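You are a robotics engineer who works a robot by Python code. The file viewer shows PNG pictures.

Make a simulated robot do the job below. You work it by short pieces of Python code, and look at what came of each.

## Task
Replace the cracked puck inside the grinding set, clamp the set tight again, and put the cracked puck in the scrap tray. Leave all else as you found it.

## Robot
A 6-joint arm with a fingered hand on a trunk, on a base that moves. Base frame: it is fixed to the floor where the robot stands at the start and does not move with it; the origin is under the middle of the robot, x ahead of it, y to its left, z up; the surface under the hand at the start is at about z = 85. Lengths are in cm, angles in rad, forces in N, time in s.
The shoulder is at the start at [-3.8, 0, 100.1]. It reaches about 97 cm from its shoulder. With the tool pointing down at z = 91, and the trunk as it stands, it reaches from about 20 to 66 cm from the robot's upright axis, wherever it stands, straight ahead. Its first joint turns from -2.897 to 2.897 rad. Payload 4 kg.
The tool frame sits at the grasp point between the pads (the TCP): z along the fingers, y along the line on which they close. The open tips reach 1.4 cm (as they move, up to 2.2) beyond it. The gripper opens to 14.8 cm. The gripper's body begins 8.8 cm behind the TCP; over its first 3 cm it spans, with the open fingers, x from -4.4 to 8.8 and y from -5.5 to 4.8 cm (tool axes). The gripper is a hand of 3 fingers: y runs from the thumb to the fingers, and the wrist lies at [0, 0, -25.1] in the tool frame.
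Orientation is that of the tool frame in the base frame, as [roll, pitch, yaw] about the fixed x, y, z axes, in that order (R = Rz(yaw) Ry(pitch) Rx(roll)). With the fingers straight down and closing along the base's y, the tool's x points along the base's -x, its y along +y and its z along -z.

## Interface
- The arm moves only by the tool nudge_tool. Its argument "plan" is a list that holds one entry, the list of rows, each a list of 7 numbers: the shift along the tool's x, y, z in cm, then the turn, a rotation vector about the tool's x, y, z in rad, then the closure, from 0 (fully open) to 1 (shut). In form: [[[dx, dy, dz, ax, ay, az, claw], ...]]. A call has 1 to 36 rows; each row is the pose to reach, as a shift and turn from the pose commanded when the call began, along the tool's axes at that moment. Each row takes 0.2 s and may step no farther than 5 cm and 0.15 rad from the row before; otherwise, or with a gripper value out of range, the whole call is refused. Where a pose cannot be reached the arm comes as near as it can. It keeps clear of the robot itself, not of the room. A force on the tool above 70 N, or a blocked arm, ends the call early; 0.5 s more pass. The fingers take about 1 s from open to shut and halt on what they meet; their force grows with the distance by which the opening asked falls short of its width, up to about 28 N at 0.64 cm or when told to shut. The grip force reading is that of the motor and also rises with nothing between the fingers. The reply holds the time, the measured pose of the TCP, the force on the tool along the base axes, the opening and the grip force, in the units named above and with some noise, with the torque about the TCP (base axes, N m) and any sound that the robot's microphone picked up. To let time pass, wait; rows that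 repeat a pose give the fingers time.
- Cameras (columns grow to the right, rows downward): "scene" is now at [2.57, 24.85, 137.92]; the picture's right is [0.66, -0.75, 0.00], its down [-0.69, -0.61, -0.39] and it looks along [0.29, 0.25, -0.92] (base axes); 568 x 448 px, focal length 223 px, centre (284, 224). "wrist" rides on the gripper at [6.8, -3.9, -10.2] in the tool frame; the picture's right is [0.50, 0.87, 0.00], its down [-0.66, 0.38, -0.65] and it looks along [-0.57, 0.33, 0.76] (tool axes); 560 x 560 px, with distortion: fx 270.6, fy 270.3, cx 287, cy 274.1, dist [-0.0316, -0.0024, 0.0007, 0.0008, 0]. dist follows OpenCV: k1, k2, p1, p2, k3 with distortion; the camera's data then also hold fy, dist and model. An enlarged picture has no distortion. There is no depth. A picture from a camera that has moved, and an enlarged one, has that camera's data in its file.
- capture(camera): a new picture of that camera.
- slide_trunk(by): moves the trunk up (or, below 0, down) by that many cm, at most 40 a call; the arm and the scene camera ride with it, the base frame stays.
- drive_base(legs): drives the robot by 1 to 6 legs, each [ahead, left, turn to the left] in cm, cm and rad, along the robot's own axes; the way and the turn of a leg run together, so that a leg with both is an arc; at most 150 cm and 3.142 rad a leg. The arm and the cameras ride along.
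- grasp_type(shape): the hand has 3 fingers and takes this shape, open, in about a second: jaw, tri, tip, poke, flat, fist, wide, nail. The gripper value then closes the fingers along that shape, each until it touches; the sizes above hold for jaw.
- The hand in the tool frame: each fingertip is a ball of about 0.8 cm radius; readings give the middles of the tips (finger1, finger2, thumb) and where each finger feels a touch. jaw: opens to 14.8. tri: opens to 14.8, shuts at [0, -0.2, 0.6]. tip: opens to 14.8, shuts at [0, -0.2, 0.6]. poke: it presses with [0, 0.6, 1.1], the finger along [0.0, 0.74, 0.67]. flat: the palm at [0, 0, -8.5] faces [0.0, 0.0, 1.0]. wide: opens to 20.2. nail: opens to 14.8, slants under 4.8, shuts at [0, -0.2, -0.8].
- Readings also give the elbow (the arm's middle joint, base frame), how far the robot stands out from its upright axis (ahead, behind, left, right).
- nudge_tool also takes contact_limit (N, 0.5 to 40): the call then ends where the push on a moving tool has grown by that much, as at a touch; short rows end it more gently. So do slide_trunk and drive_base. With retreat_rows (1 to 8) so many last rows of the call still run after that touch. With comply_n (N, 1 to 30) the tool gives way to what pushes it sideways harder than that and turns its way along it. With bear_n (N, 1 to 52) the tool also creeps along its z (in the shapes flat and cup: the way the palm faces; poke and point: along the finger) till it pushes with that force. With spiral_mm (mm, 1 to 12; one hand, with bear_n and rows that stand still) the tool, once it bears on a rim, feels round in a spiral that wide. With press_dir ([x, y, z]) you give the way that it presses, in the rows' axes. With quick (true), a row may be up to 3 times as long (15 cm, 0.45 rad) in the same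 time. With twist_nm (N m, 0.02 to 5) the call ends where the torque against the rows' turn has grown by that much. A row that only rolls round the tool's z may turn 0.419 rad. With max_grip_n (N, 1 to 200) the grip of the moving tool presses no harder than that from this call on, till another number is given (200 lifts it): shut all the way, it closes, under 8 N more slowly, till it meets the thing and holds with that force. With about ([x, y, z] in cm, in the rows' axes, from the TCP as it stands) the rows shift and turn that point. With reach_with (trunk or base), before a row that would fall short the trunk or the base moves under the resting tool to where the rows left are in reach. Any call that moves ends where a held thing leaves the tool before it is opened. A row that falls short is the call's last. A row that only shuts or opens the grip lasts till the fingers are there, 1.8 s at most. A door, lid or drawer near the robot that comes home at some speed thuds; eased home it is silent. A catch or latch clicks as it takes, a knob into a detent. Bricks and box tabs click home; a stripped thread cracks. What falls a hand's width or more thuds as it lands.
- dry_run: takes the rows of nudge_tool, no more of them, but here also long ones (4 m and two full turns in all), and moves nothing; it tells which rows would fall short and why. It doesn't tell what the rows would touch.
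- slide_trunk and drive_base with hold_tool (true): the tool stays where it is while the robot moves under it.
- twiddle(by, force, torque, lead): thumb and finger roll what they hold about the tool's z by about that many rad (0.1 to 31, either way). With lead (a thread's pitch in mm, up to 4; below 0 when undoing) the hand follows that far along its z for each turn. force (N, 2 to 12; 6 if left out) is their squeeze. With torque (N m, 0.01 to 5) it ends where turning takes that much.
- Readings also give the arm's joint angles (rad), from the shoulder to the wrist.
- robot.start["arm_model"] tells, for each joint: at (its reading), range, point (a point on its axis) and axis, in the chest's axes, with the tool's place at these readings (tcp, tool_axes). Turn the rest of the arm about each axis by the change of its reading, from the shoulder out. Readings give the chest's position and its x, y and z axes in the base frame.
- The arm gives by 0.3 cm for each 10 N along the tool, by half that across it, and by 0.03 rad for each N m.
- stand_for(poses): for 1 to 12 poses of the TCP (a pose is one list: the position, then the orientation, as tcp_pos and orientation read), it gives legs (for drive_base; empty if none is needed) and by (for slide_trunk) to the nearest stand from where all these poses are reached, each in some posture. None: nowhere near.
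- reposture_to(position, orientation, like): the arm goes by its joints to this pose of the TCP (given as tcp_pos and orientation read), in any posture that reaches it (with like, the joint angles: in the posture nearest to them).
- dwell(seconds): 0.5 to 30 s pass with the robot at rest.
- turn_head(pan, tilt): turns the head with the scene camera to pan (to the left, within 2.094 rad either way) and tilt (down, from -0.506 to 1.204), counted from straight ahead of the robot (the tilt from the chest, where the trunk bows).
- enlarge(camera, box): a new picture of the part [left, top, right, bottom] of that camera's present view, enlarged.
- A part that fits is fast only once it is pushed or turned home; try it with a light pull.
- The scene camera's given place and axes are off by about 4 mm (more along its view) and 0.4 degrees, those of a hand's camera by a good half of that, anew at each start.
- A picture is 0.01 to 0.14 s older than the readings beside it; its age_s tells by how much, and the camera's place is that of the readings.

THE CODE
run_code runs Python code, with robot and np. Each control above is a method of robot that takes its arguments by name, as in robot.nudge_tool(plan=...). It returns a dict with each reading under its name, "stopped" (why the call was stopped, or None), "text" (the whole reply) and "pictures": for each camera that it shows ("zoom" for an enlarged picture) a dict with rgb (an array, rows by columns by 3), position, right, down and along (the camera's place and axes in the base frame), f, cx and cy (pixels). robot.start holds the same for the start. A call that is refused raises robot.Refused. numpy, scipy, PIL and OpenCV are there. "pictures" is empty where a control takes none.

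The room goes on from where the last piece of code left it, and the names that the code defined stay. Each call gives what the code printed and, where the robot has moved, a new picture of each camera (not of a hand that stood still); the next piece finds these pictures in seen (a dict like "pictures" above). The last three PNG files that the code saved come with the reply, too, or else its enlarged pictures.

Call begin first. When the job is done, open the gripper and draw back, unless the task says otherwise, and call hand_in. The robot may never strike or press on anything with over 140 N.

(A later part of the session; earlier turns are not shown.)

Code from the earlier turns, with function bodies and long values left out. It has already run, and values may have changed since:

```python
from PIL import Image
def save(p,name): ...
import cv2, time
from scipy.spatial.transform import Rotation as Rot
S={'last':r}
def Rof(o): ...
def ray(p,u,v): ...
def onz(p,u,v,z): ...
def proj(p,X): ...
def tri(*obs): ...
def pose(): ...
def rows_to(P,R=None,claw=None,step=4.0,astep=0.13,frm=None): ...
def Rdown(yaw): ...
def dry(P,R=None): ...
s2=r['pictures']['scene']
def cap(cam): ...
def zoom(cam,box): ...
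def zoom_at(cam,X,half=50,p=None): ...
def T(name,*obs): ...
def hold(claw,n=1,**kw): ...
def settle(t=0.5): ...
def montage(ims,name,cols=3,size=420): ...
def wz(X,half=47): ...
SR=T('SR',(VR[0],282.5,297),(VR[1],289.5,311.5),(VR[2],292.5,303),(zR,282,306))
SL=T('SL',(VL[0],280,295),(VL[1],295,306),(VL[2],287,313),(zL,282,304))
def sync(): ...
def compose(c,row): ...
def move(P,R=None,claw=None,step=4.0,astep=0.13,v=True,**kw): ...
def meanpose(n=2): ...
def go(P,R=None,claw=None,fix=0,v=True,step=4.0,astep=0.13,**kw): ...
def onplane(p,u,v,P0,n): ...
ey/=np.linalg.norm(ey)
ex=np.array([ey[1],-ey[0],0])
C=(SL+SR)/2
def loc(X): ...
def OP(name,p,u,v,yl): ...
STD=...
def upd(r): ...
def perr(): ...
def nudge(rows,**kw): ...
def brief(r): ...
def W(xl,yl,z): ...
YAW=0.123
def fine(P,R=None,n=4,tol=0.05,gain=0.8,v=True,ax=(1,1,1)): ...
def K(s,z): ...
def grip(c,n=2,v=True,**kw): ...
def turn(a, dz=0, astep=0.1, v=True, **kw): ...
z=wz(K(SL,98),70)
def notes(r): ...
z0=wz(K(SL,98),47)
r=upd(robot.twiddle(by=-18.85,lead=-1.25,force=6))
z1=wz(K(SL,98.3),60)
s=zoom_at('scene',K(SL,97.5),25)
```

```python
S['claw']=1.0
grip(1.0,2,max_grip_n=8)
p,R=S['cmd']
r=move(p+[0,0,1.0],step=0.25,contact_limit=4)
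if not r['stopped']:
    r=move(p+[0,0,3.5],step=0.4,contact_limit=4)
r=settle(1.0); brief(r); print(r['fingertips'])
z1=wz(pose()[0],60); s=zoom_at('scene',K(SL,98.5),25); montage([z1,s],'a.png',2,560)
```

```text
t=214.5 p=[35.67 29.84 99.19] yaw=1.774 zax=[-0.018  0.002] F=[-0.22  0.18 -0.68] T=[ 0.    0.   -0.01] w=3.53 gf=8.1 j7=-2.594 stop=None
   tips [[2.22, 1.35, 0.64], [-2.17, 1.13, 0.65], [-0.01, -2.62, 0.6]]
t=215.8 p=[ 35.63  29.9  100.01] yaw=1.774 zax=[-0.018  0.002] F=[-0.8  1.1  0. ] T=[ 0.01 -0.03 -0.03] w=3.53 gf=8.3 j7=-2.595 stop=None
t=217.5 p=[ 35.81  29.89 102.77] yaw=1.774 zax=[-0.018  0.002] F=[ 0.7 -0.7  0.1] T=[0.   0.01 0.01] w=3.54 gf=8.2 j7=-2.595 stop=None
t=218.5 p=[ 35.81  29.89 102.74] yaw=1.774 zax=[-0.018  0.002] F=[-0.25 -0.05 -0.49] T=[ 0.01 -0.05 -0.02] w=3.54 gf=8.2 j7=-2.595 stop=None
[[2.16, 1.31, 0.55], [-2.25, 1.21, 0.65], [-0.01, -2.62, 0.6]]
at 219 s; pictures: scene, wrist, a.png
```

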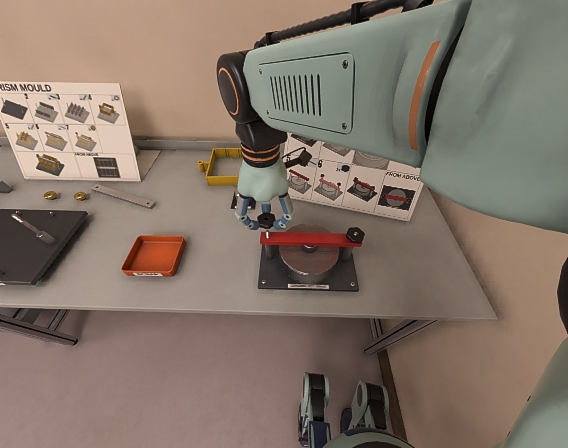

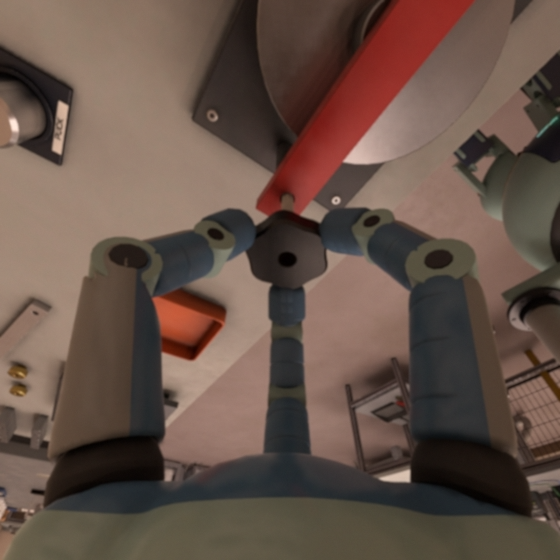

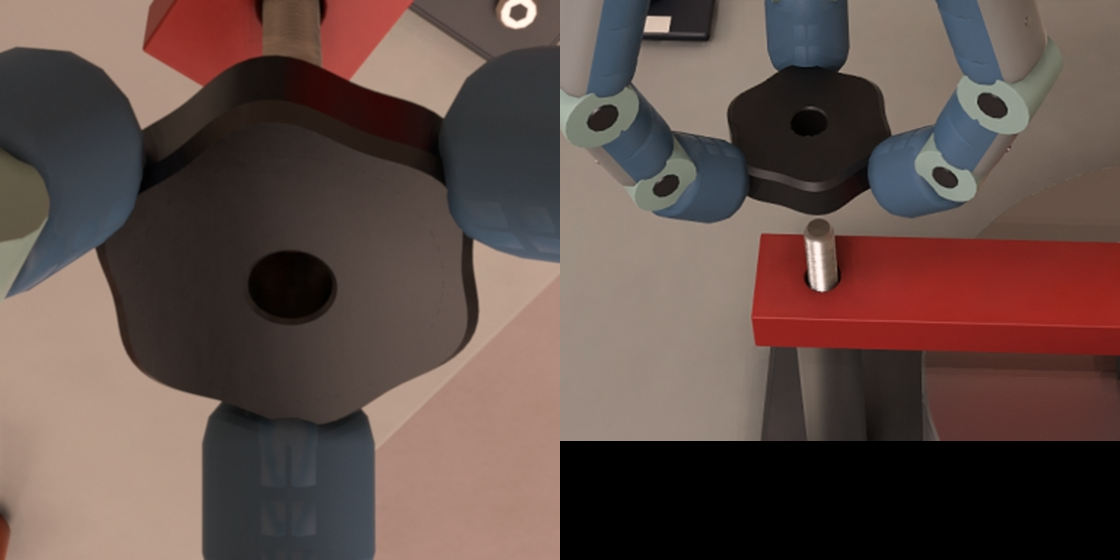

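```python
def ortho(p,z,xr,yr,res=0.1,grid=5,name=None,center=None):
    # local frame: image up = +ex, image left = +ey
    xs=np.arange(xr[1],xr[0],-res); ys=np.arange(yr[1],yr[0],-res)
    Y,X=np.meshgrid(ys,xs)
    P=C*[1,1,0]+X[...,None]*ex+Y[...,None]*ey+np.array([0,0,z])
    D=P-p['position']; c=np.stack([D@p['right'],D@p['down'],D@p['along']],-1)
    x=c[...,0]/c[...,2]; y=c[...,1]/c[...,2]
    if p.get('dist') is not None:
        k1,k2,p1,p2,k3=p['dist']; r2=x*x+y*y; f=1+k1*r2+k2*r2*r2
        x,y=x*f+2*p1*x*y+p2*(r2+2*x*x),y*f+p1*(r2+2*y*y)+2*p2*x*y
    u=p['cx']+p['f']*x; v=p['cy']+p.get('fy',p['f'])*y
    u[c[...,2]<=0]=-1
    im=cv2.remap(p['rgb'].astype(np.uint8),u.astype(np.float32),v.astype(np.float32),cv2.INTER_LINEAR)
    if grid:
        ov=im.copy()
        for gx in np.arange(np.ceil(xr[0]/grid)*grid,xr[1],grid):
            r_=int(round((xr[1]-gx)/res)); cv2.line(ov,(0,r_),(im.shape[1],r_),(0,255,255),1); cv2.putText(im,f'{gx:g}',(2,r_-2),0,0.4,(255,255,0),1);cv2.putText(ov,f'{gx:g}',(2,r_-2),0,0.4,(255,255,0),1)
        for gy in np.arange(np.ceil(yr[0]/grid)*grid,yr[1],grid):
            c_=int(round((yr[1]-gy)/res)); cv2.line(ov,(c_,0),(c_,im.shape[0]),(0,255,255),1); cv2.putText(im,f'{gy:g}',(c_+2,12),0,0.4,(255,255,0),1);cv2.putText(ov,f'{gy:g}',(c_+2,12),0,0.4,(255,255,0),1)
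        im=cv2.addWeighted(im,0.75,ov,0.25,0)
    if name: Image.fromarray(im).save(name)
    return im
_=ortho(s2,85,(-22,42),(-50,60),0.1,5,'a.png')
```

```text
at 219 s; pictures: a.png
```

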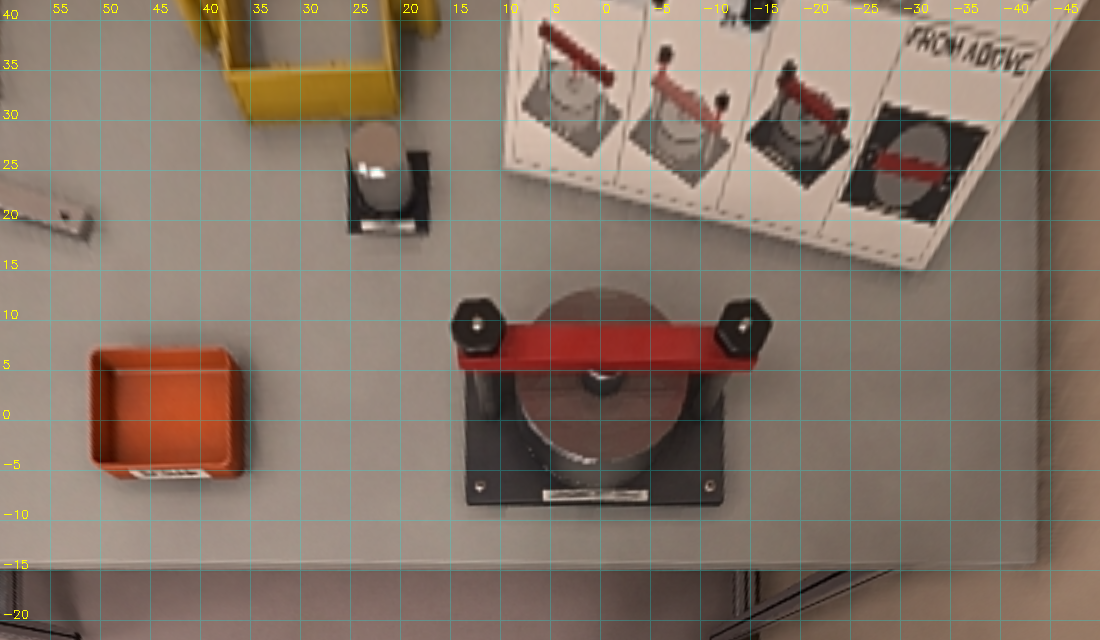

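```python
def Rz(a): return Rot.from_euler('z',a).as_matrix()
Rk=Rz(-1.774)@S['cmd'][1]
PL=W(-6,22,0)
go(K(PL,102.8),Rk)
go(K(PL,89))
r=move(K(PL,86.4),step=0.15,contact_limit=2.0)
r=settle(); brief(r)
z1=wz(pose()[0],70); s=zoom_at('scene',K(PL,87),25); montage([z1,s],'a.png',2,560)
```

```text
t=222.3 p=[ 28.42  41.02 102.86] yaw=0.006 zax=[0.004 0.015] F=[ 0.7  -0.25 -0.49] T=[-0.03 -0.03  0.  ] w=3.55 gf=7.9 j7=-0.539 stop=None
t=223.9 p=[28.48 41.21 88.91] yaw=0.006 zax=[0.004 0.015] F=[ 0.17 -0.1  -0.19] T=[-0.01  0.03  0.  ] w=3.55 gf=8.1 j7=-0.518 stop=None
   NOTE: stopped in row 14: the force on the tool changed by as much as was asked; the commanded pose now lies on the row's line, as far along as the tool got
t=227.3 p=[28.49 41.04 87.23] yaw=0.006 zax=[0.004 0.015] F=[0.4 0.3 1.4] T=[ 0.03 -0.01  0.  ] w=3.67 gf=7.5 j7=-0.515 stop=stopped in row 14: the force on the tool changed by as much as was asked; the commanded pose now lies on the row's line, as far along as the tool got
t=227.8 p=[28.48 41.04 87.23] yaw=0.006 zax=[0.004 0.015] F=[ 0.19 -0.26  0.92] T=[-0.01 -0.01  0.  ] w=3.67 gf=7.9 j7=-0.515 stop=None
at 228 s; pictures: scene, wrist, a.png
```

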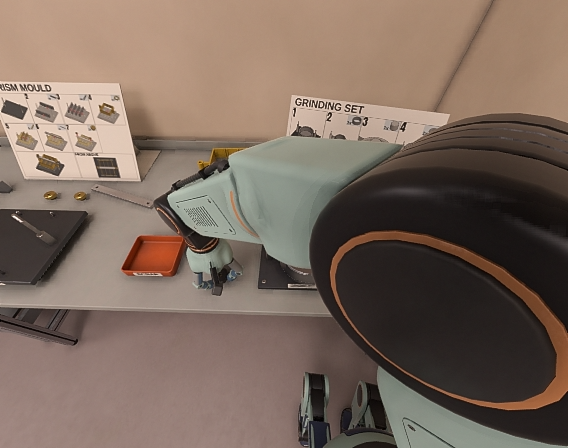

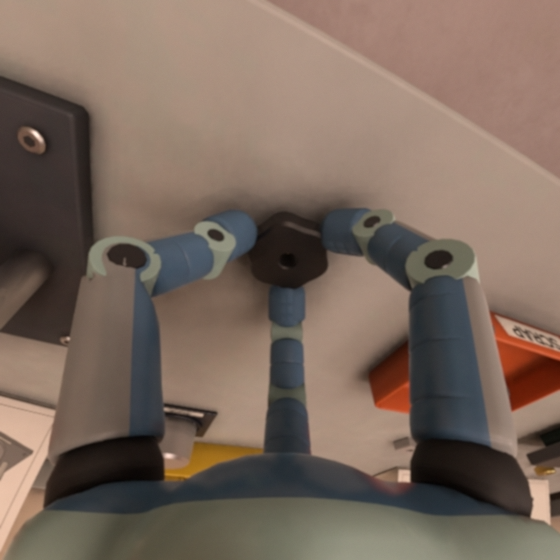

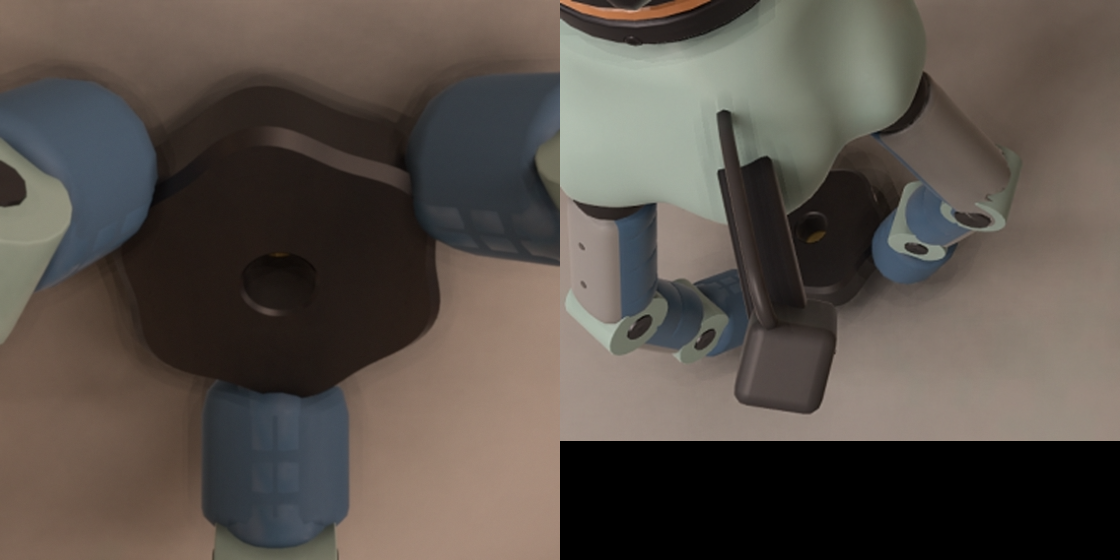

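```python
grip(0.72,2); grip(0.62,2)
go(K(PL,93),Rdown(0),step=2)
z1=wz(K(PL,87),47); s=zoom_at('scene',K(PL,87),25); montage([z1,s],'a.png',2,560); kL1=z1
```

```text
t=228.7 p=[28.48 41.04 87.21] yaw=0.006 zax=[0.004 0.015] F=[-0.24 -0.2   0.77] T=[-0.02  0.02  0.  ] w=4.04 gf=0.1 j7=-0.515 stop=None
   tips [[2.45, 1.36, 0.58], [-2.3, 1.34, 0.64], [0.05, -2.67, 0.5]]
t=229.5 p=[28.48 41.04 87.21] yaw=0.006 zax=[0.004 0.015] F=[-0.01 -0.3  -0.31] T=[ 0.02 -0.01  0.02] w=5.61 gf=0.2 j7=-0.515 stop=None
   tips [[3.07, 1.78, 0.63], [-3.16, 1.79, 0.57], [0.04, -3.64, 0.47]]
t=231.2 p=[28.24 40.95 93.02] yaw=-0.008 zax=[0.004 0.002] F=[-0.15  0.34  0.12] T=[-0.01  0.03  0.  ] w=5.65 gf=0.1 j7=-0.506 stop=None
at 231 s; pictures: scene, wrist, a.png
```

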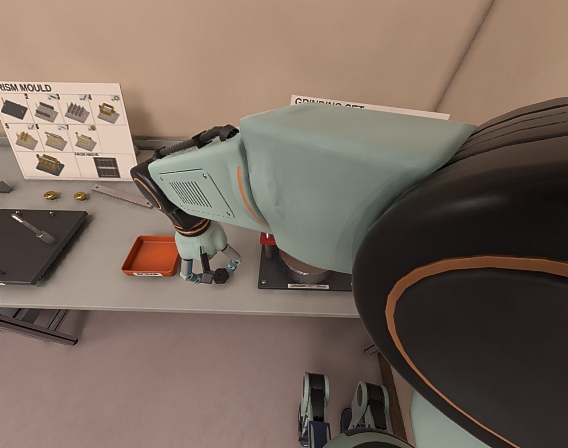

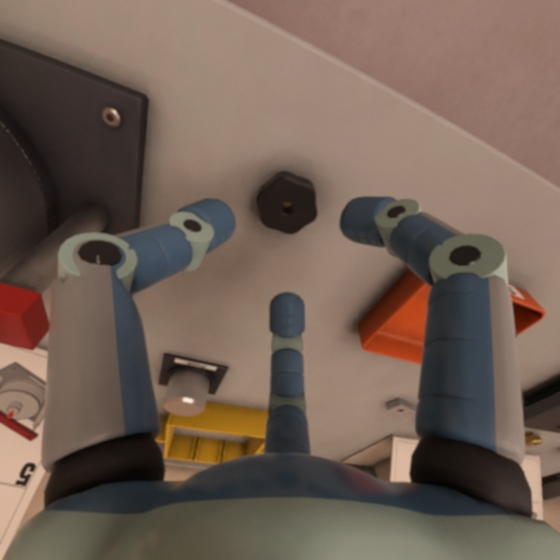

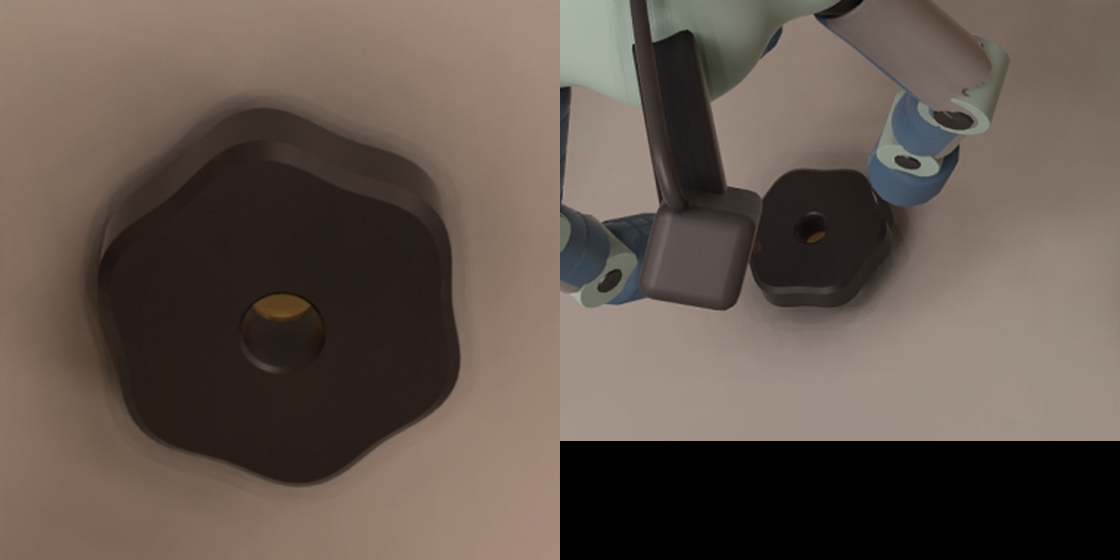

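```python
go(K(PL,103),claw=0.58)
y0=-0.297-2*1.047
go(K(SR,103),Rdown(y0))
S['cmd']=meanpose(1)
go(K(SR,98.3),Rdown(y0),step=1.0,contact_limit=4)
SRc=np.array([38.15,10.02,0])
fine(K(SRc,98.2),Rdown(y0))
z=wz(K(SR,98),70)
grip(0.68); grip(1.0,3,max_grip_n=20)
for i in range(10):
    turn(0.02,astep=0.02,v=False); r=settle(); brief(r)
print(S['last']['fingertips'])
z1=wz(K(SR,98),70); montage([z,z1],'a.png',2,560)
```

```text
t=232.7 p=[ 28.15  41.09 102.96] yaw=-0.007 zax=[0.004 0.003] F=[-0.07  0.42 -0.13] T=[-0.01  0.01 -0.02] w=6.26 gf=0.1 j7=-0.518 stop=None
t=237.3 p=[ 37.88   9.94 103.29] yaw=-2.392 zax=[0.002 0.001] F=[-0.24 -0.25 -0.15] T=[ 0.03  0.   -0.04] w=6.26 gf=0.1 j7=1.114 stop=None
t=240.7 p=[38.32 10.13 98.06] yaw=-2.392 zax=[0.002 0.001] F=[ 0.33 -0.02  0.03] T=[-0.02 -0.04  0.02] w=6.26 gf=0.0 j7=1.112 stop=None
t=242.8 p=[38.13  9.98 98.14] yaw=-2.393 zax=[0.005 0.001] F=[-1.1  0.  -0.5] T=[ 0.01 -0.02 -0.01] w=6.26 gf=0.1 j7=1.11 stop=None
t=243.8 p=[38.18 10.   98.12] yaw=-2.393 zax=[0.005 0.001] F=[ 0.12 -0.08  0.13] T=[-0.02  0.03  0.02] w=4.58 gf=0.1 j7=1.112 stop=None
   tips [[2.52, 1.46, 0.5], [-2.33, 1.37, 0.49], [-0.02, -2.96, 0.41]]
t=245.2 p=[38.11  9.89 98.18] yaw=-2.393 zax=[0.005 0.001] F=[-0.39  0.14  0.18] T=[0.02 0.02 0.05] w=3.8 gf=13.4 j7=1.11 stop=None
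   tips [[2.33, 1.4, 0.54], [-2.07, 1.24, 0.44], [0.04, -2.5, 0.49]]
t=246.2 p=[38.12  9.89 98.17] yaw=-2.376 zax=[0.006 0.002] F=[-0.18 -0.24 -0.17] T=[ 0.02  0.   -0.02] w=3.8 gf=14.0 j7=1.093 stop=None
t=247.3 p=[38.08  9.88 98.16] yaw=-2.362 zax=[0.002 0.003] F=[-1.   -0.5  -0.04] T=[ 0.03  0.04 -0.07] w=3.72 gf=20.0 j7=1.075 stop=None
t=248.2 p=[38.08  9.88 98.16] yaw=-2.334 zax=[0.002 0.005] F=[-0.7   0.02 -0.14] T=[ 0.03 -0.01 -0.05] w=3.71 gf=20.2 j7=1.049 stop=None
t=249.3 p=[38.08  9.85 98.17] yaw=-2.314 zax=[0.007 0.001] F=[ 0.31 -0.04  0.52] T=[ 0.01  0.03 -0.05] w=3.73 gf=19.1 j7=1.031 stop=None
t=250.2 p=[38.02  9.85 98.11] yaw=-2.298 zax=[0.003 0.001] F=[-0.5  -1.04  0.24] T=[ 0.07 -0.01 -0.04] w=3.73 gf=20.4 j7=1.014 stop=None
t=251.2 p=[38.06  9.86 98.11] yaw=-2.278 zax=[0.002 0.003] F=[-2.23 -1.3   0.19] T=[ 0.01  0.   -0.01] w=3.73 gf=20.2 j7=0.993 stop=None
t=252.3 p=[38.07  9.85 98.13] yaw=-2.251 zax=[-0.002  0.004] F=[-2.3  -0.8  -0.19] T=[-0.01  0.01 -0.04] w=3.72 gf=20.3 j7=0.963 stop=None
t=253.2 p=[38.07  9.87 98.12] yaw=-2.235 zax=[-0.002 -0.006] F=[-2.39 -1.9   0.2 ] T=[ 0.07  0.05 -0.06] w=3.67 gf=19.9 j7=0.956 stop=None
t=254.2 p=[38.01  9.87 98.16] yaw=-2.219 zax=[-0.003 -0.004] F=[-2.6  -1.46 -0.44] T=[ 0.05  0.02 -0.05] w=3.66 gf=19.7 j7=0.937 stop=None
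t=255.2 p=[38.02  9.87 98.15] yaw=-2.196 zax=[-0.001 -0.001] F=[-2.82 -1.13  0.44] T=[ 0.03  0.03 -0.05] w=3.65 gf=20.0 j7=0.913 stop=None
[[2.25, 1.21, 0.45], [-2.03, 1.25, 0.5], [-0.11, -2.46, 0.58]]
at 255 s; pictures: scene, wrist, a.png
```

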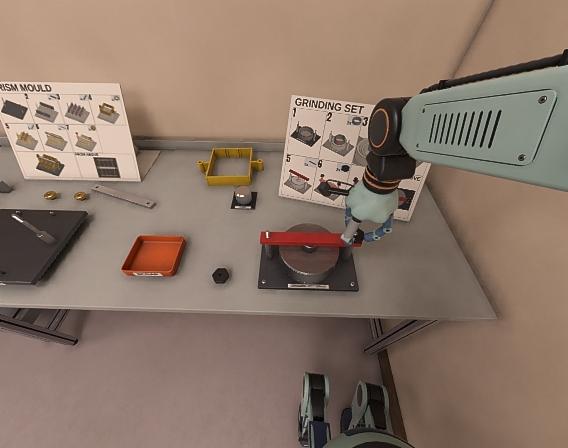

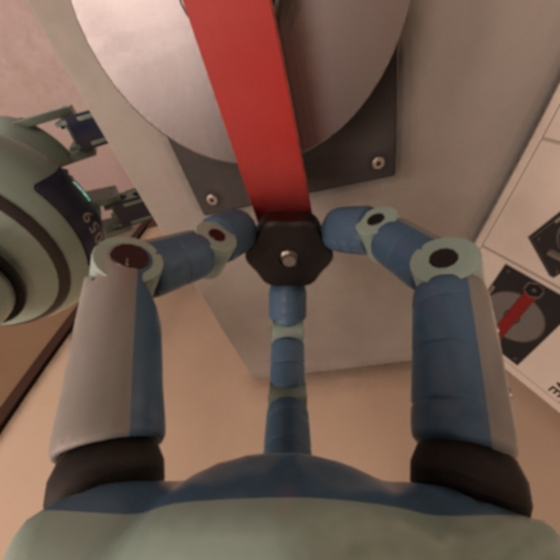

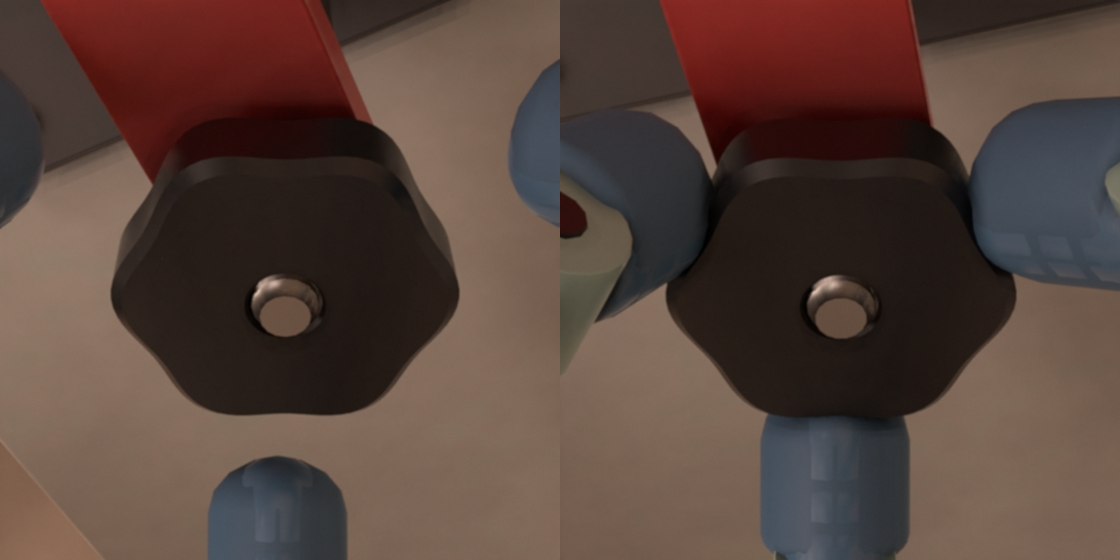

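```python
grip(0.66)
fine([38.12,9.95,98.22],n=3)
r=upd(robot.twiddle(by=-18.85,lead=-1.25,force=6)); brief(r); sync(); print(r['fingertips']); S['claw']=0.68
z1=wz(K(SR,98.3),70); s=zoom_at('scene',K(SR,97.5),25); montage([z1,s],'a.png',2,560)
```

```text
t=256.5 p=[38.14  9.79 98.15] yaw=-2.195 zax=[ 0.001 -0.002] F=[-1.1  -0.42  0.39] T=[ 0.04 -0.03  0.01] w=5.19 gf=0.0 j7=0.913 stop=None
   tips [[2.91, 1.74, 0.61], [-2.91, 1.7, 0.49], [0.01, -3.43, 0.6]]
t=258.0 p=[38.19  9.96 98.27] yaw=-2.185 zax=[ 0.002 -0.004] F=[ 0.  -0.4 -0.6] T=[-0.02  0.02  0.  ] w=5.13 gf=0.1 j7=0.906 stop=None
   NOTE: fingers rolled: -16.057
   NOTE: strokes: 8
t=329.2 p=[38.11  9.96 98.51] yaw=1.291 zax=[ 0.005 -0.006] F=[-0.07 -0.09  0.26] T=[-0.02 -0.01 -0.01] w=4.96 gf=0.0 j7=-2.566 stop=None
[[2.88, 1.67, 0.57], [-2.92, 1.69, 0.64], [0.06, -3.27, 0.59]]
at 329 s; pictures: scene, wrist, a.png
```

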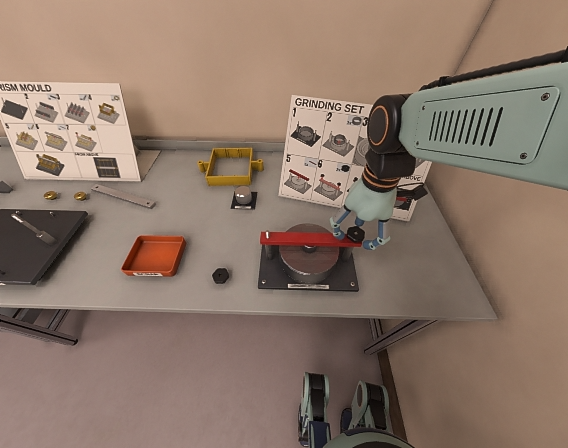

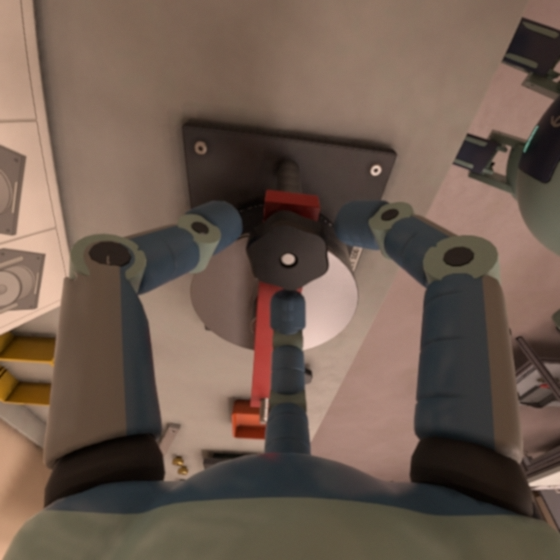

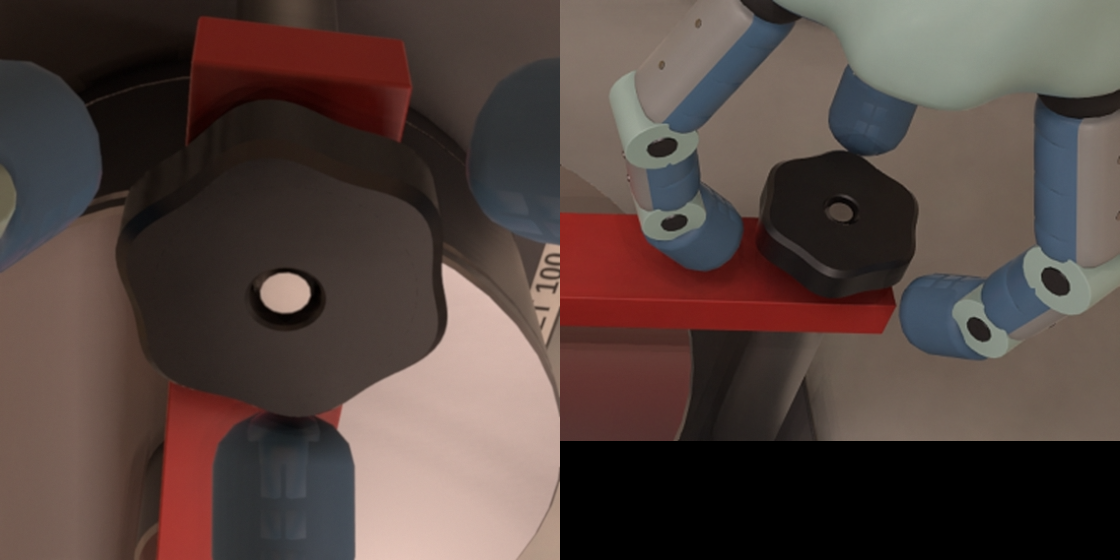

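```python
def lobe_az(z,a,b,zt):
    A=onz(z,*a,zt);B=onz(z,*b,zt); d=B-A; return np.arctan2(d[1],d[0]),(A+B)/2,np.linalg.norm(d)
az,c,d=lobe_az(z1,(275,165),(299,410),98.5); print(np.degrees(az),c,d)
az2,c,d=lobe_az(z1,(133,232),(440,338),98.5); print(np.degrees(az2),c,d)
def valley_yaw(az,near):
    # thumb azimuth = yaw-90deg must equal az+30deg (mod 60deg)
    y=az+np.radians(120); k=np.round((near-y)/(np.pi/3)); return y+k*np.pi/3
ya=valley_yaw(az,-3.8); yb=valley_yaw(az2,-3.8); print(ya,yb)
def cur_yaw():
    R=S['cmd'][1]; y=np.arctan2(-R[0,1],R[1,1]); j=S['last']['joint angles']
    est=-(j[6]-(-0.637))-(j[0]+0.92)   # coarse unwrapped yaw from joints
    return y+2*np.pi*np.round((est-y)/(2*np.pi))
print(cur_yaw())
def spin(target,v=True,**kw):
    a=target-cur_yaw(); return turn(a,astep=0.3,v=v,**kw)
grip(0.6)
spin((ya+yb)/2); settle()
fine([38.12,9.95,98.55],Rdown((ya+yb)/2),n=3)
z0=wz(K(SR,98.3),70)
grip(0.7); grip(1.0,3,max_grip_n=8)
z1=wz(K(SR,98.3),70); montage([z0,z1],'a.png',2,560)
```

```text
108.82915697478373 [38.09 10.09 98.5 ] 3.6779554385498905
171.01909683576503 [38.083  9.907 98.5  ] 3.9648352094124584
-3.336560644603261 -3.2983389836084704
1.2906190245158795
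t=330.0 p=[38.11  9.96 98.51] yaw=1.291 zax=[ 0.005 -0.006] F=[-0.04  0.04 -0.01] T=[-0.02  0.   -0.02] w=5.88 gf=0.0 j7=-2.566 stop=None
   tips [[3.27, 1.91, 0.62], [-3.16, 1.97, 0.54], [-0.01, -3.79, 0.66]]
t=333.7 p=[38.16  9.99 98.38] yaw=2.969 zax=[-0.002 -0.003] F=[-0.1 -0.7 -0.2] T=[ 0.    0.   -0.02] w=5.88 gf=0.0 j7=2.039 stop=None
t=335.3 p=[38.12  9.93 98.55] yaw=2.969 zax=[-0.003 -0.002] F=[ 1.   0.4 -0.4] T=[-0.02 -0.03  0.03] w=5.88 gf=0.2 j7=2.037 stop=None
t=336.6 p=[38.1   9.91 98.57] yaw=2.967 zax=[-0.002 -0.002] F=[-0.13 -0.19  0.21] T=[-0.01  0.02  0.  ] w=4.43 gf=0.1 j7=2.037 stop=None
   tips [[2.62, 1.52, 0.61], [-2.72, 1.48, 0.65], [0.02, -2.99, 0.66]]
t=337.6 p=[38.1   9.97 98.57] yaw=2.967 zax=[-0.002 -0.002] F=[0.08 0.7  0.38] T=[ 0.    0.02 -0.01] w=3.59 gf=6.2 j7=2.037 stop=None
   tips [[2.28, 1.31, 0.62], [-2.22, 1.27, 0.58], [-0.04, -2.7, 0.6]]
at 338 s; pictures: scene, wrist, a.png
```

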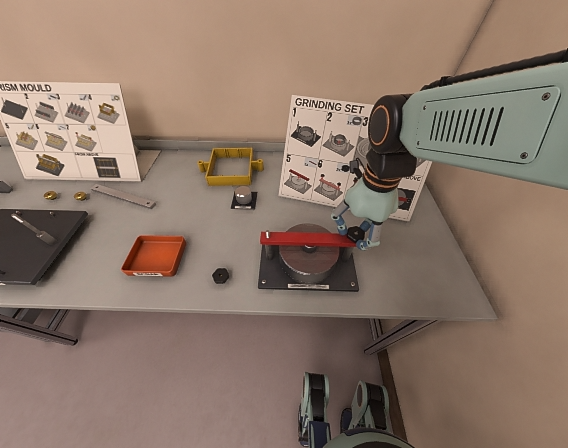

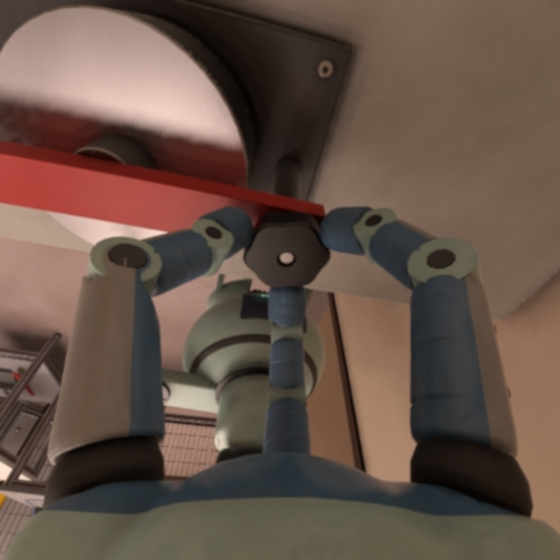

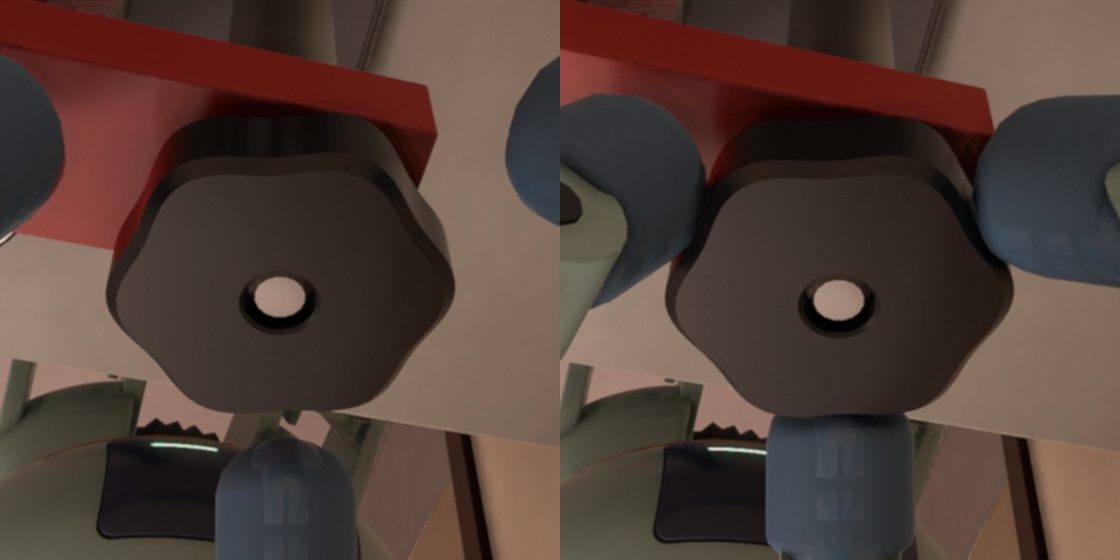

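```python
for i in range(4):
    r=turn(1.2,dz=0.03,astep=0.12)
    if r['stopped']: break
r=settle(); brief(r)
p,R=S['cmd']
r=move(p+[0,0,0.6],step=0.1,contact_limit=2.5)
r=settle(); brief(r); print(r['fingertips'])
z1=wz(K(SR,98.5),70); s=zoom_at('scene',K(SR,97.5),25); montage([z1,s],'a.png',2,560)
```

```text
t=340.0 p=[38.14  9.91 98.56] yaw=-2.120 zax=[-0.002 -0.004] F=[2.1 0.5 0.8] T=[ 0.02 -0.04 -0.01] w=3.59 gf=7.8 j7=0.836 stop=None
t=342.4 p=[38.16  9.95 98.59] yaw=-0.915 zax=[-0. -0.] F=[ 3.1  0.1 -0.1] T=[-0.02  0.    0.  ] w=3.5 gf=7.7 j7=-0.37 stop=None
t=344.8 p=[38.17  9.97 98.6 ] yaw=0.290 zax=[-0.007 -0.003] F=[2.2 2.4 0. ] T=[ 0.02 -0.01  0.  ] w=3.49 gf=8.1 j7=-1.569 stop=None
t=347.3 p=[38.15  9.95 98.65] yaw=1.490 zax=[-0.002  0.001] F=[-0.5  2.9 -0.1] T=[ 0.05 -0.01 -0.02] w=3.55 gf=7.8 j7=-2.773 stop=None
t=347.8 p=[38.16  9.95 98.64] yaw=1.490 zax=[-0.002  0.001] F=[ 0.66  2.54 -0.64] T=[ 0.04 -0.05  0.  ] w=3.58 gf=7.8 j7=-2.773 stop=None
t=349.5 p=[38.17  9.88 99.  ] yaw=1.485 zax=[-0.002 -0.001] F=[-0.2  2.  -0.4] T=[0.05 0.01 0.  ] w=3.58 gf=8.2 j7=-2.77 stop=None
t=350.0 p=[38.15  9.87 98.99] yaw=1.485 zax=[-0.002 -0.001] F=[ 0.03  2.53 -0.5 ] T=[ 0.03 -0.01 -0.04] w=3.59 gf=8.0 j7=-2.77 stop=None
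[[2.14, 1.31, 0.52], [-2.25, 1.28, 0.55], [-0.03, -2.62, 0.64]]
at 350 s; pictures: scene, wrist, a.png
```

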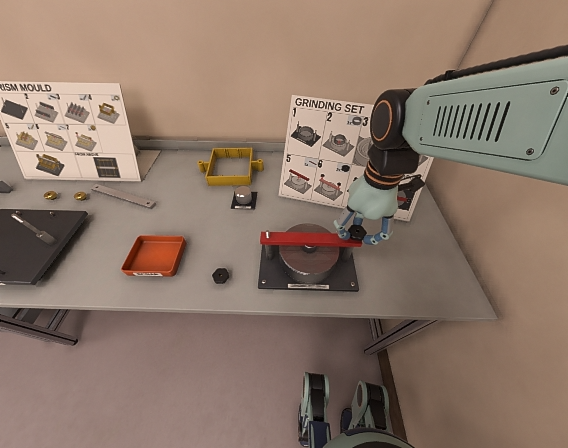

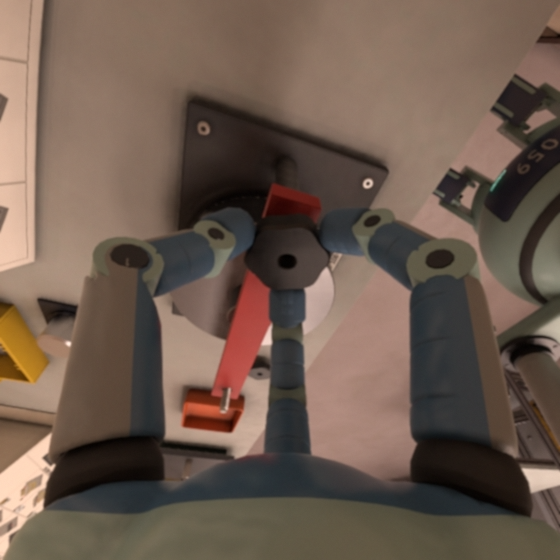

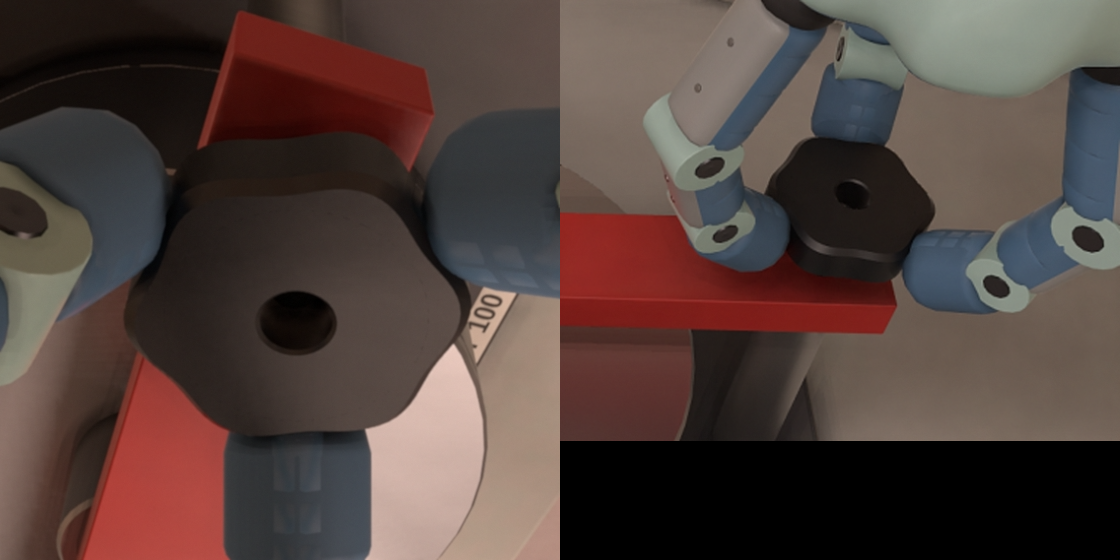

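```python
p,R=S['cmd']
r=move(p+[0,0.15,0.3],step=0.15,contact_limit=4)
r=move(p+[0,0.15,3.8],step=0.35,contact_limit=4)
r=settle(); brief(r)
if not r['stopped'] and r['tcp_pos'][2]>102:
    PR=W(-6,-21,0)
    Rk=Rz(-1.3)@S['cmd'][1]
    go(K(PR,102.8),Rk)
    go(K(PR,89))
    z0=wz(pose()[0],70)
    r=move(K(PR,86.4),step=0.1,contact_limit=1.5)
    r=settle(); brief(r)
    z1=wz(pose()[0],70); s=zoom_at('scene',K(PR,87),25); montage([z0,z1,s],'a.png',3,500)
```

```text
t=350.8 p=[38.13 10.11 99.54] yaw=1.483 zax=[-0.002 -0.001] F=[-0.3  0.7 -1. ] T=[-0.01 -0.01  0.01] w=3.59 gf=7.6 j7=-2.765 stop=None
t=353.2 p=[ 38.18   9.96 102.96] yaw=1.483 zax=[-0.002 -0.001] F=[ 0.  -0.5 -0.1] T=[-0.01  0.02 -0.02] w=3.59 gf=8.0 j7=-2.766 stop=None
t=353.7 p=[ 38.17   9.96 102.94] yaw=1.483 zax=[-0.002 -0.001] F=[-0.01  0.07 -0.26] T=[-0.01  0.    0.04] w=3.59 gf=8.1 j7=-2.766 stop=None
t=356.7 p=[ 33.49  -1.4  102.73] yaw=0.185 zax=[-0.003 -0.001] F=[-0.18 -0.02 -0.38] T=[-0.02  0.    0.02] w=3.59 gf=7.6 j7=-1.805 stop=None
t=358.5 p=[33.49 -1.26 89.19] yaw=0.185 zax=[-0.003 -0.001] F=[ 0.15 -0.18 -0.58] T=[0.04 0.02 0.02] w=3.62 gf=8.1 j7=-1.801 stop=None
   NOTE: stopped in row 21: the force on the tool changed by as much as was asked; the commanded pose now lies on the row's line, as far along as the tool got
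t=363.3 p=[33.75 -1.58 87.21] yaw=0.185 zax=[-0.003 -0.001] F=[-0.8 -1.   1.5] T=[-0.03  0.   -0.01] w=3.59 gf=8.1 j7=-1.81 stop=stopped in row 21: the force on the tool changed by as much as was asked; the commanded pose now lies on the row's line, as far along as the tool got
t=363.8 p=[33.75 -1.58 87.21] yaw=0.185 zax=[-0.003 -0.001] F=[0.16 0.13 0.54] T=[0.01 0.   0.02] w=3.59 gf=8.2 j7=-1.81 stop=None
at 364 s; pictures: scene, wrist, a.png
```

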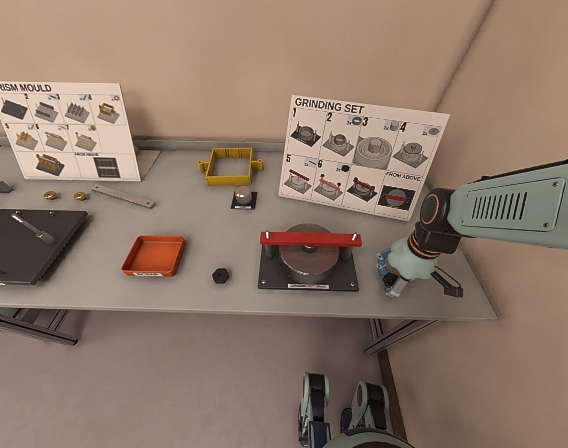

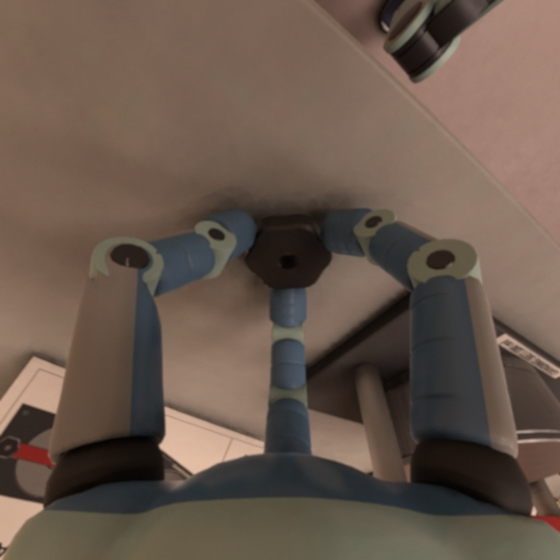

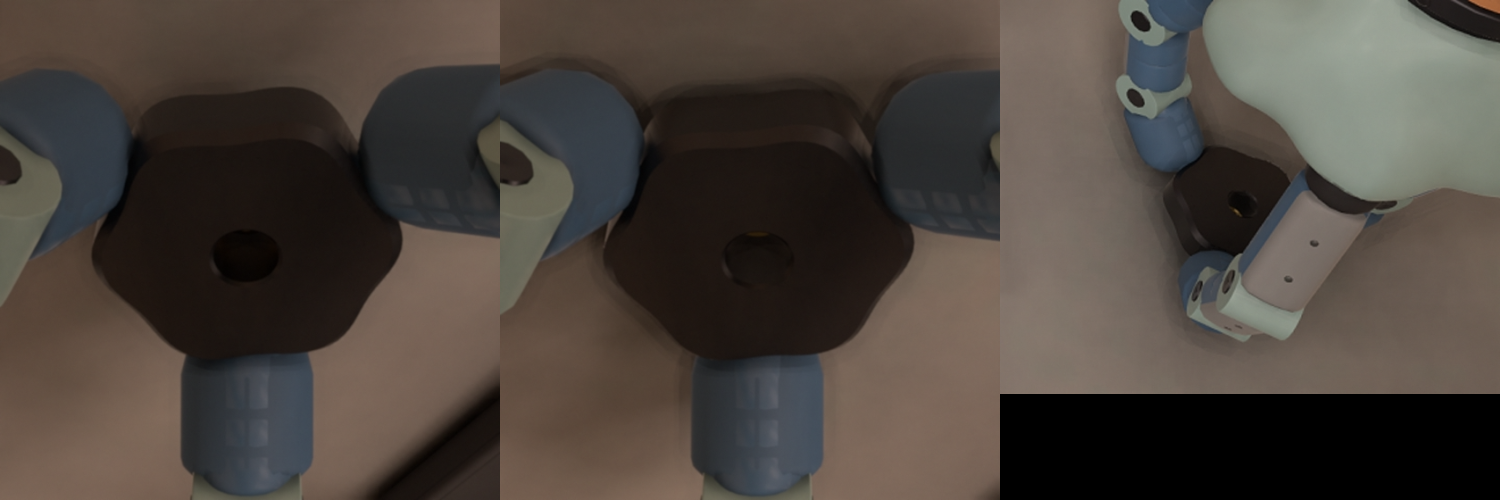

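```python
PRact=pose()[0].copy()
grip(0.72,2); grip(0.62,2)
p,R=S['cmd']
go(p+[0,0,6],step=2)
kR1=wz(K(PR,87),47)
go(K(PR,104))
upd(robot.grasp_type(shape='jaw')); S['claw']=0.0
YB=YAW-np.pi/2
# stud centres as the hand found them
SLc=np.array([35.70,29.87,0]); SRc=np.array([38.14,9.99,0]); C=(SLc+SRc)/2
go(W(0.73,0,103),Rdown(YB),claw=0.5)
S['cmd']=meanpose(1)
go(W(0.73,0,101),Rdown(YB))
b0=cap('wrist'); z=wz(K(SR,97),60); s=zoom_at('scene',W(0,0,96),45); montage([kR1,z,s],'a.png',3,560)
```

```text
t=364.8 p=[33.76 -1.57 87.2 ] yaw=0.185 zax=[-0.003 -0.001] F=[-0.01 -0.2   0.75] T=[-0.02  0.01  0.02] w=4.02 gf=0.1 j7=-1.81 stop=None
   tips [[2.45, 1.43, 0.6], [-2.41, 1.41, 0.52], [-0.11, -2.81, 0.58]]
t=365.8 p=[33.76 -1.58 87.2 ] yaw=0.185 zax=[-0.003 -0.001] F=[0.28 0.   0.08] T=[ 0.01 -0.02 -0.01] w=5.59 gf=0.1 j7=-1.81 stop=None
   tips [[3.11, 1.82, 0.59], [-3.14, 1.82, 0.49], [-0.03, -3.61, 0.63]]
t=367.3 p=[33.59 -1.41 93.11] yaw=0.185 zax=[-0.003 -0.001] F=[-0.43  0.23  0.05] T=[-0.02  0.    0.04] w=5.59 gf=0.0 j7=-1.808 stop=None
t=368.7 p=[ 33.35  -1.89 103.48] yaw=0.185 zax=[-0.003 -0.001] F=[-0.16  0.31 -0.44] T=[ 0.01 -0.01 -0.03] w=5.6 gf=0.1 j7=-1.82 stop=None
t=373.2 p=[ 37.57  20.11 103.02] yaw=-1.452 zax=[-0.003  0.006] F=[-0.05 -0.03  0.09] T=[0.02 0.01 0.  ] w=7.36 gf=0.1 j7=0.419 stop=None
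t=374.8 p=[ 37.67  20.07 101.03] yaw=-1.449 zax=[0.003 0.   ] F=[0.1  0.2  0.19] T=[ 0.   -0.02  0.  ] w=7.36 gf=0.1 j7=0.421 stop=None
at 375 s; pictures: scene, wrist, a.png
```

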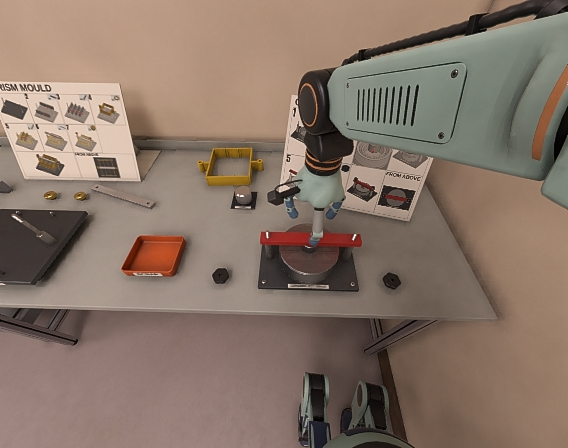

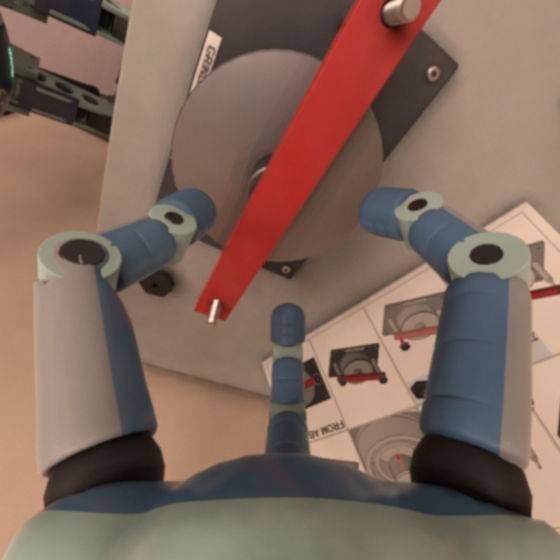

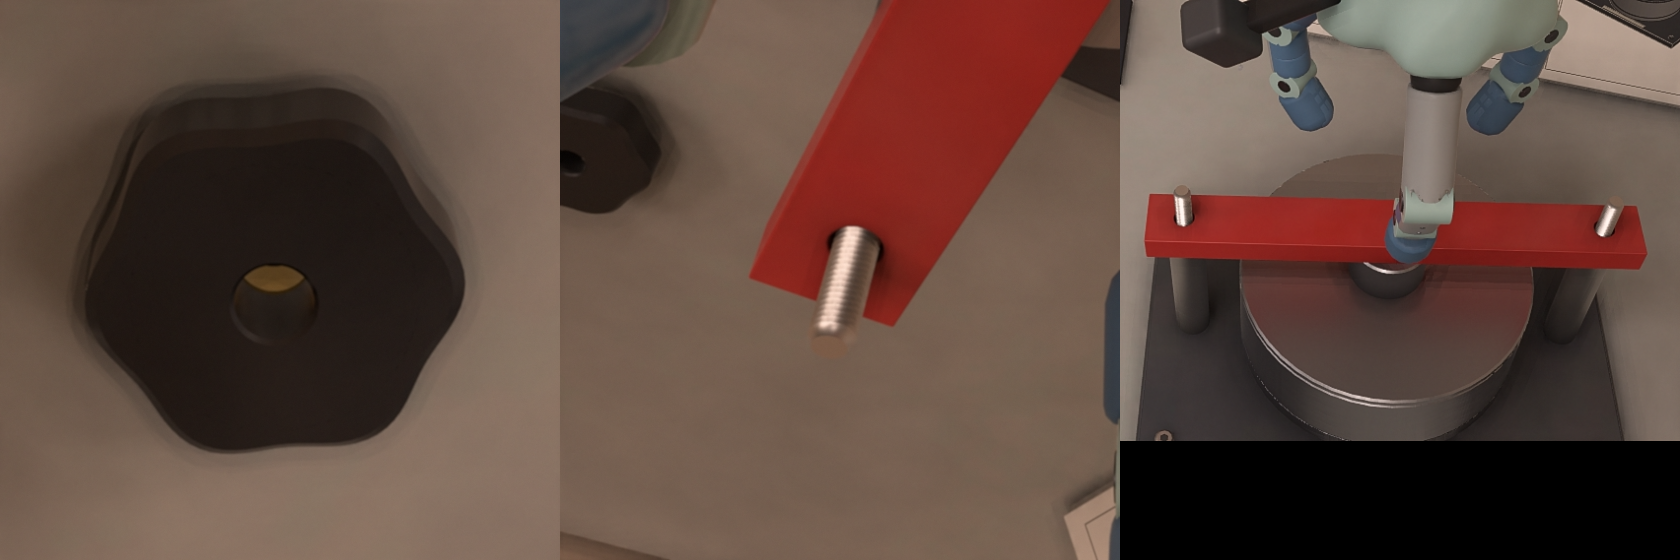

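```python
go(W(0.73,0,96.1),Rdown(YB),claw=0.58,step=1.0,contact_limit=4)
fine(W(0.73,0,96.0),Rdown(YB),n=4)
grip(0.68); grip(1.0,4,max_grip_n=22); r=settle(); brief(r); print(r['text'])
barG=pose(); barW0=cap('wrist')
barZ0=wz(K(SR,96.5),50); s=zoom_at('scene',W(0,0,96),45); montage([barZ0,s],'a.png',2,560)
```

```text
t=377.6 p=[37.42 20.12 95.89] yaw=-1.449 zax=[0.003 0.   ] F=[-0.2  -0.03 -0.25] T=[0.01 0.02 0.01] w=6.25 gf=0.0 j7=0.429 stop=None
t=379.9 p=[37.82 19.92 96.03] yaw=-1.449 zax=[0.003 0.   ] F=[-0.3 -0.6  0.2] T=[-0.01  0.01  0.  ] w=6.25 gf=0.1 j7=0.422 stop=None
t=381.2 p=[37.81 19.93 96.02] yaw=-1.449 zax=[0.003 0.   ] F=[-0.27 -0.07  0.  ] T=[-0.04  0.    0.01] w=4.73 gf=0.0 j7=0.422 stop=None
   tips [[2.68, 1.54, 0.51], [-2.71, 1.64, 0.56], [-0.05, -3.1, 0.59]]
t=382.8 p=[37.6  19.88 95.93] yaw=-1.449 zax=[0.003 0.   ] F=[ 0.25  0.24 -0.26] T=[ 0.01 -0.01 -0.02] w=3.28 gf=22.5 j7=0.422 stop=None
   tips [[0.58, 1.13, 0.12], [-0.58, 1.17, 0.0], [0.04, -2.75, 0.48]]
t=383.3 p=[37.62 19.88 95.94] yaw=-1.449 zax=[0.003 0.   ] F=[ 0.72 -0.15 -0.24] T=[-0.02  0.01 -0.01] w=3.2 gf=22.1 j7=0.422 stop=None
time_s: 383.3
tcp_pos: [37.62, 19.88, 95.94]
orientation: [3.139, 0.0, 1.693]
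ft_force: [1.2, 0.2, -0.9]
mean force: [0.72, -0.15, -0.24]
wrist_torque: [-0.02, 0.01, -0.01]
grip_width: 3.2
grip_force: 22.1
shape: jaw
fingertips: [[0.62, 1.02, 0.15], [-0.54, 1.01, 0.12], [0.02, -2.78, 0.56]]
touch: [[0.53, 0.58, 0.27], [-0.41, 0.56, 0.36], [0.04, -2.27, 0.47]]
joint angles: [-0.499, 0.108, 0.0, 1.806, -0.112, 1.054, 0.422]
elbow: [10.38, 3.21, 134.7]
trunk travel left (down, up): [-15.0, 16.7]
robot x, y, heading: [0.23, 0.24, -0.001]
stands out: [43.4, 31.6, 33.5, 26.0]
chest position: [-6.68, 0.04, 100.74]
chest axes: [[0.9806, 0.0, -0.1962], [0.0, 1.0, 0.0], [0.1962, 0.0, 0.9806]]
head pan, tilt: [0.15, 0.902]
at 383 s; pictures: scene, wrist, a.png
```

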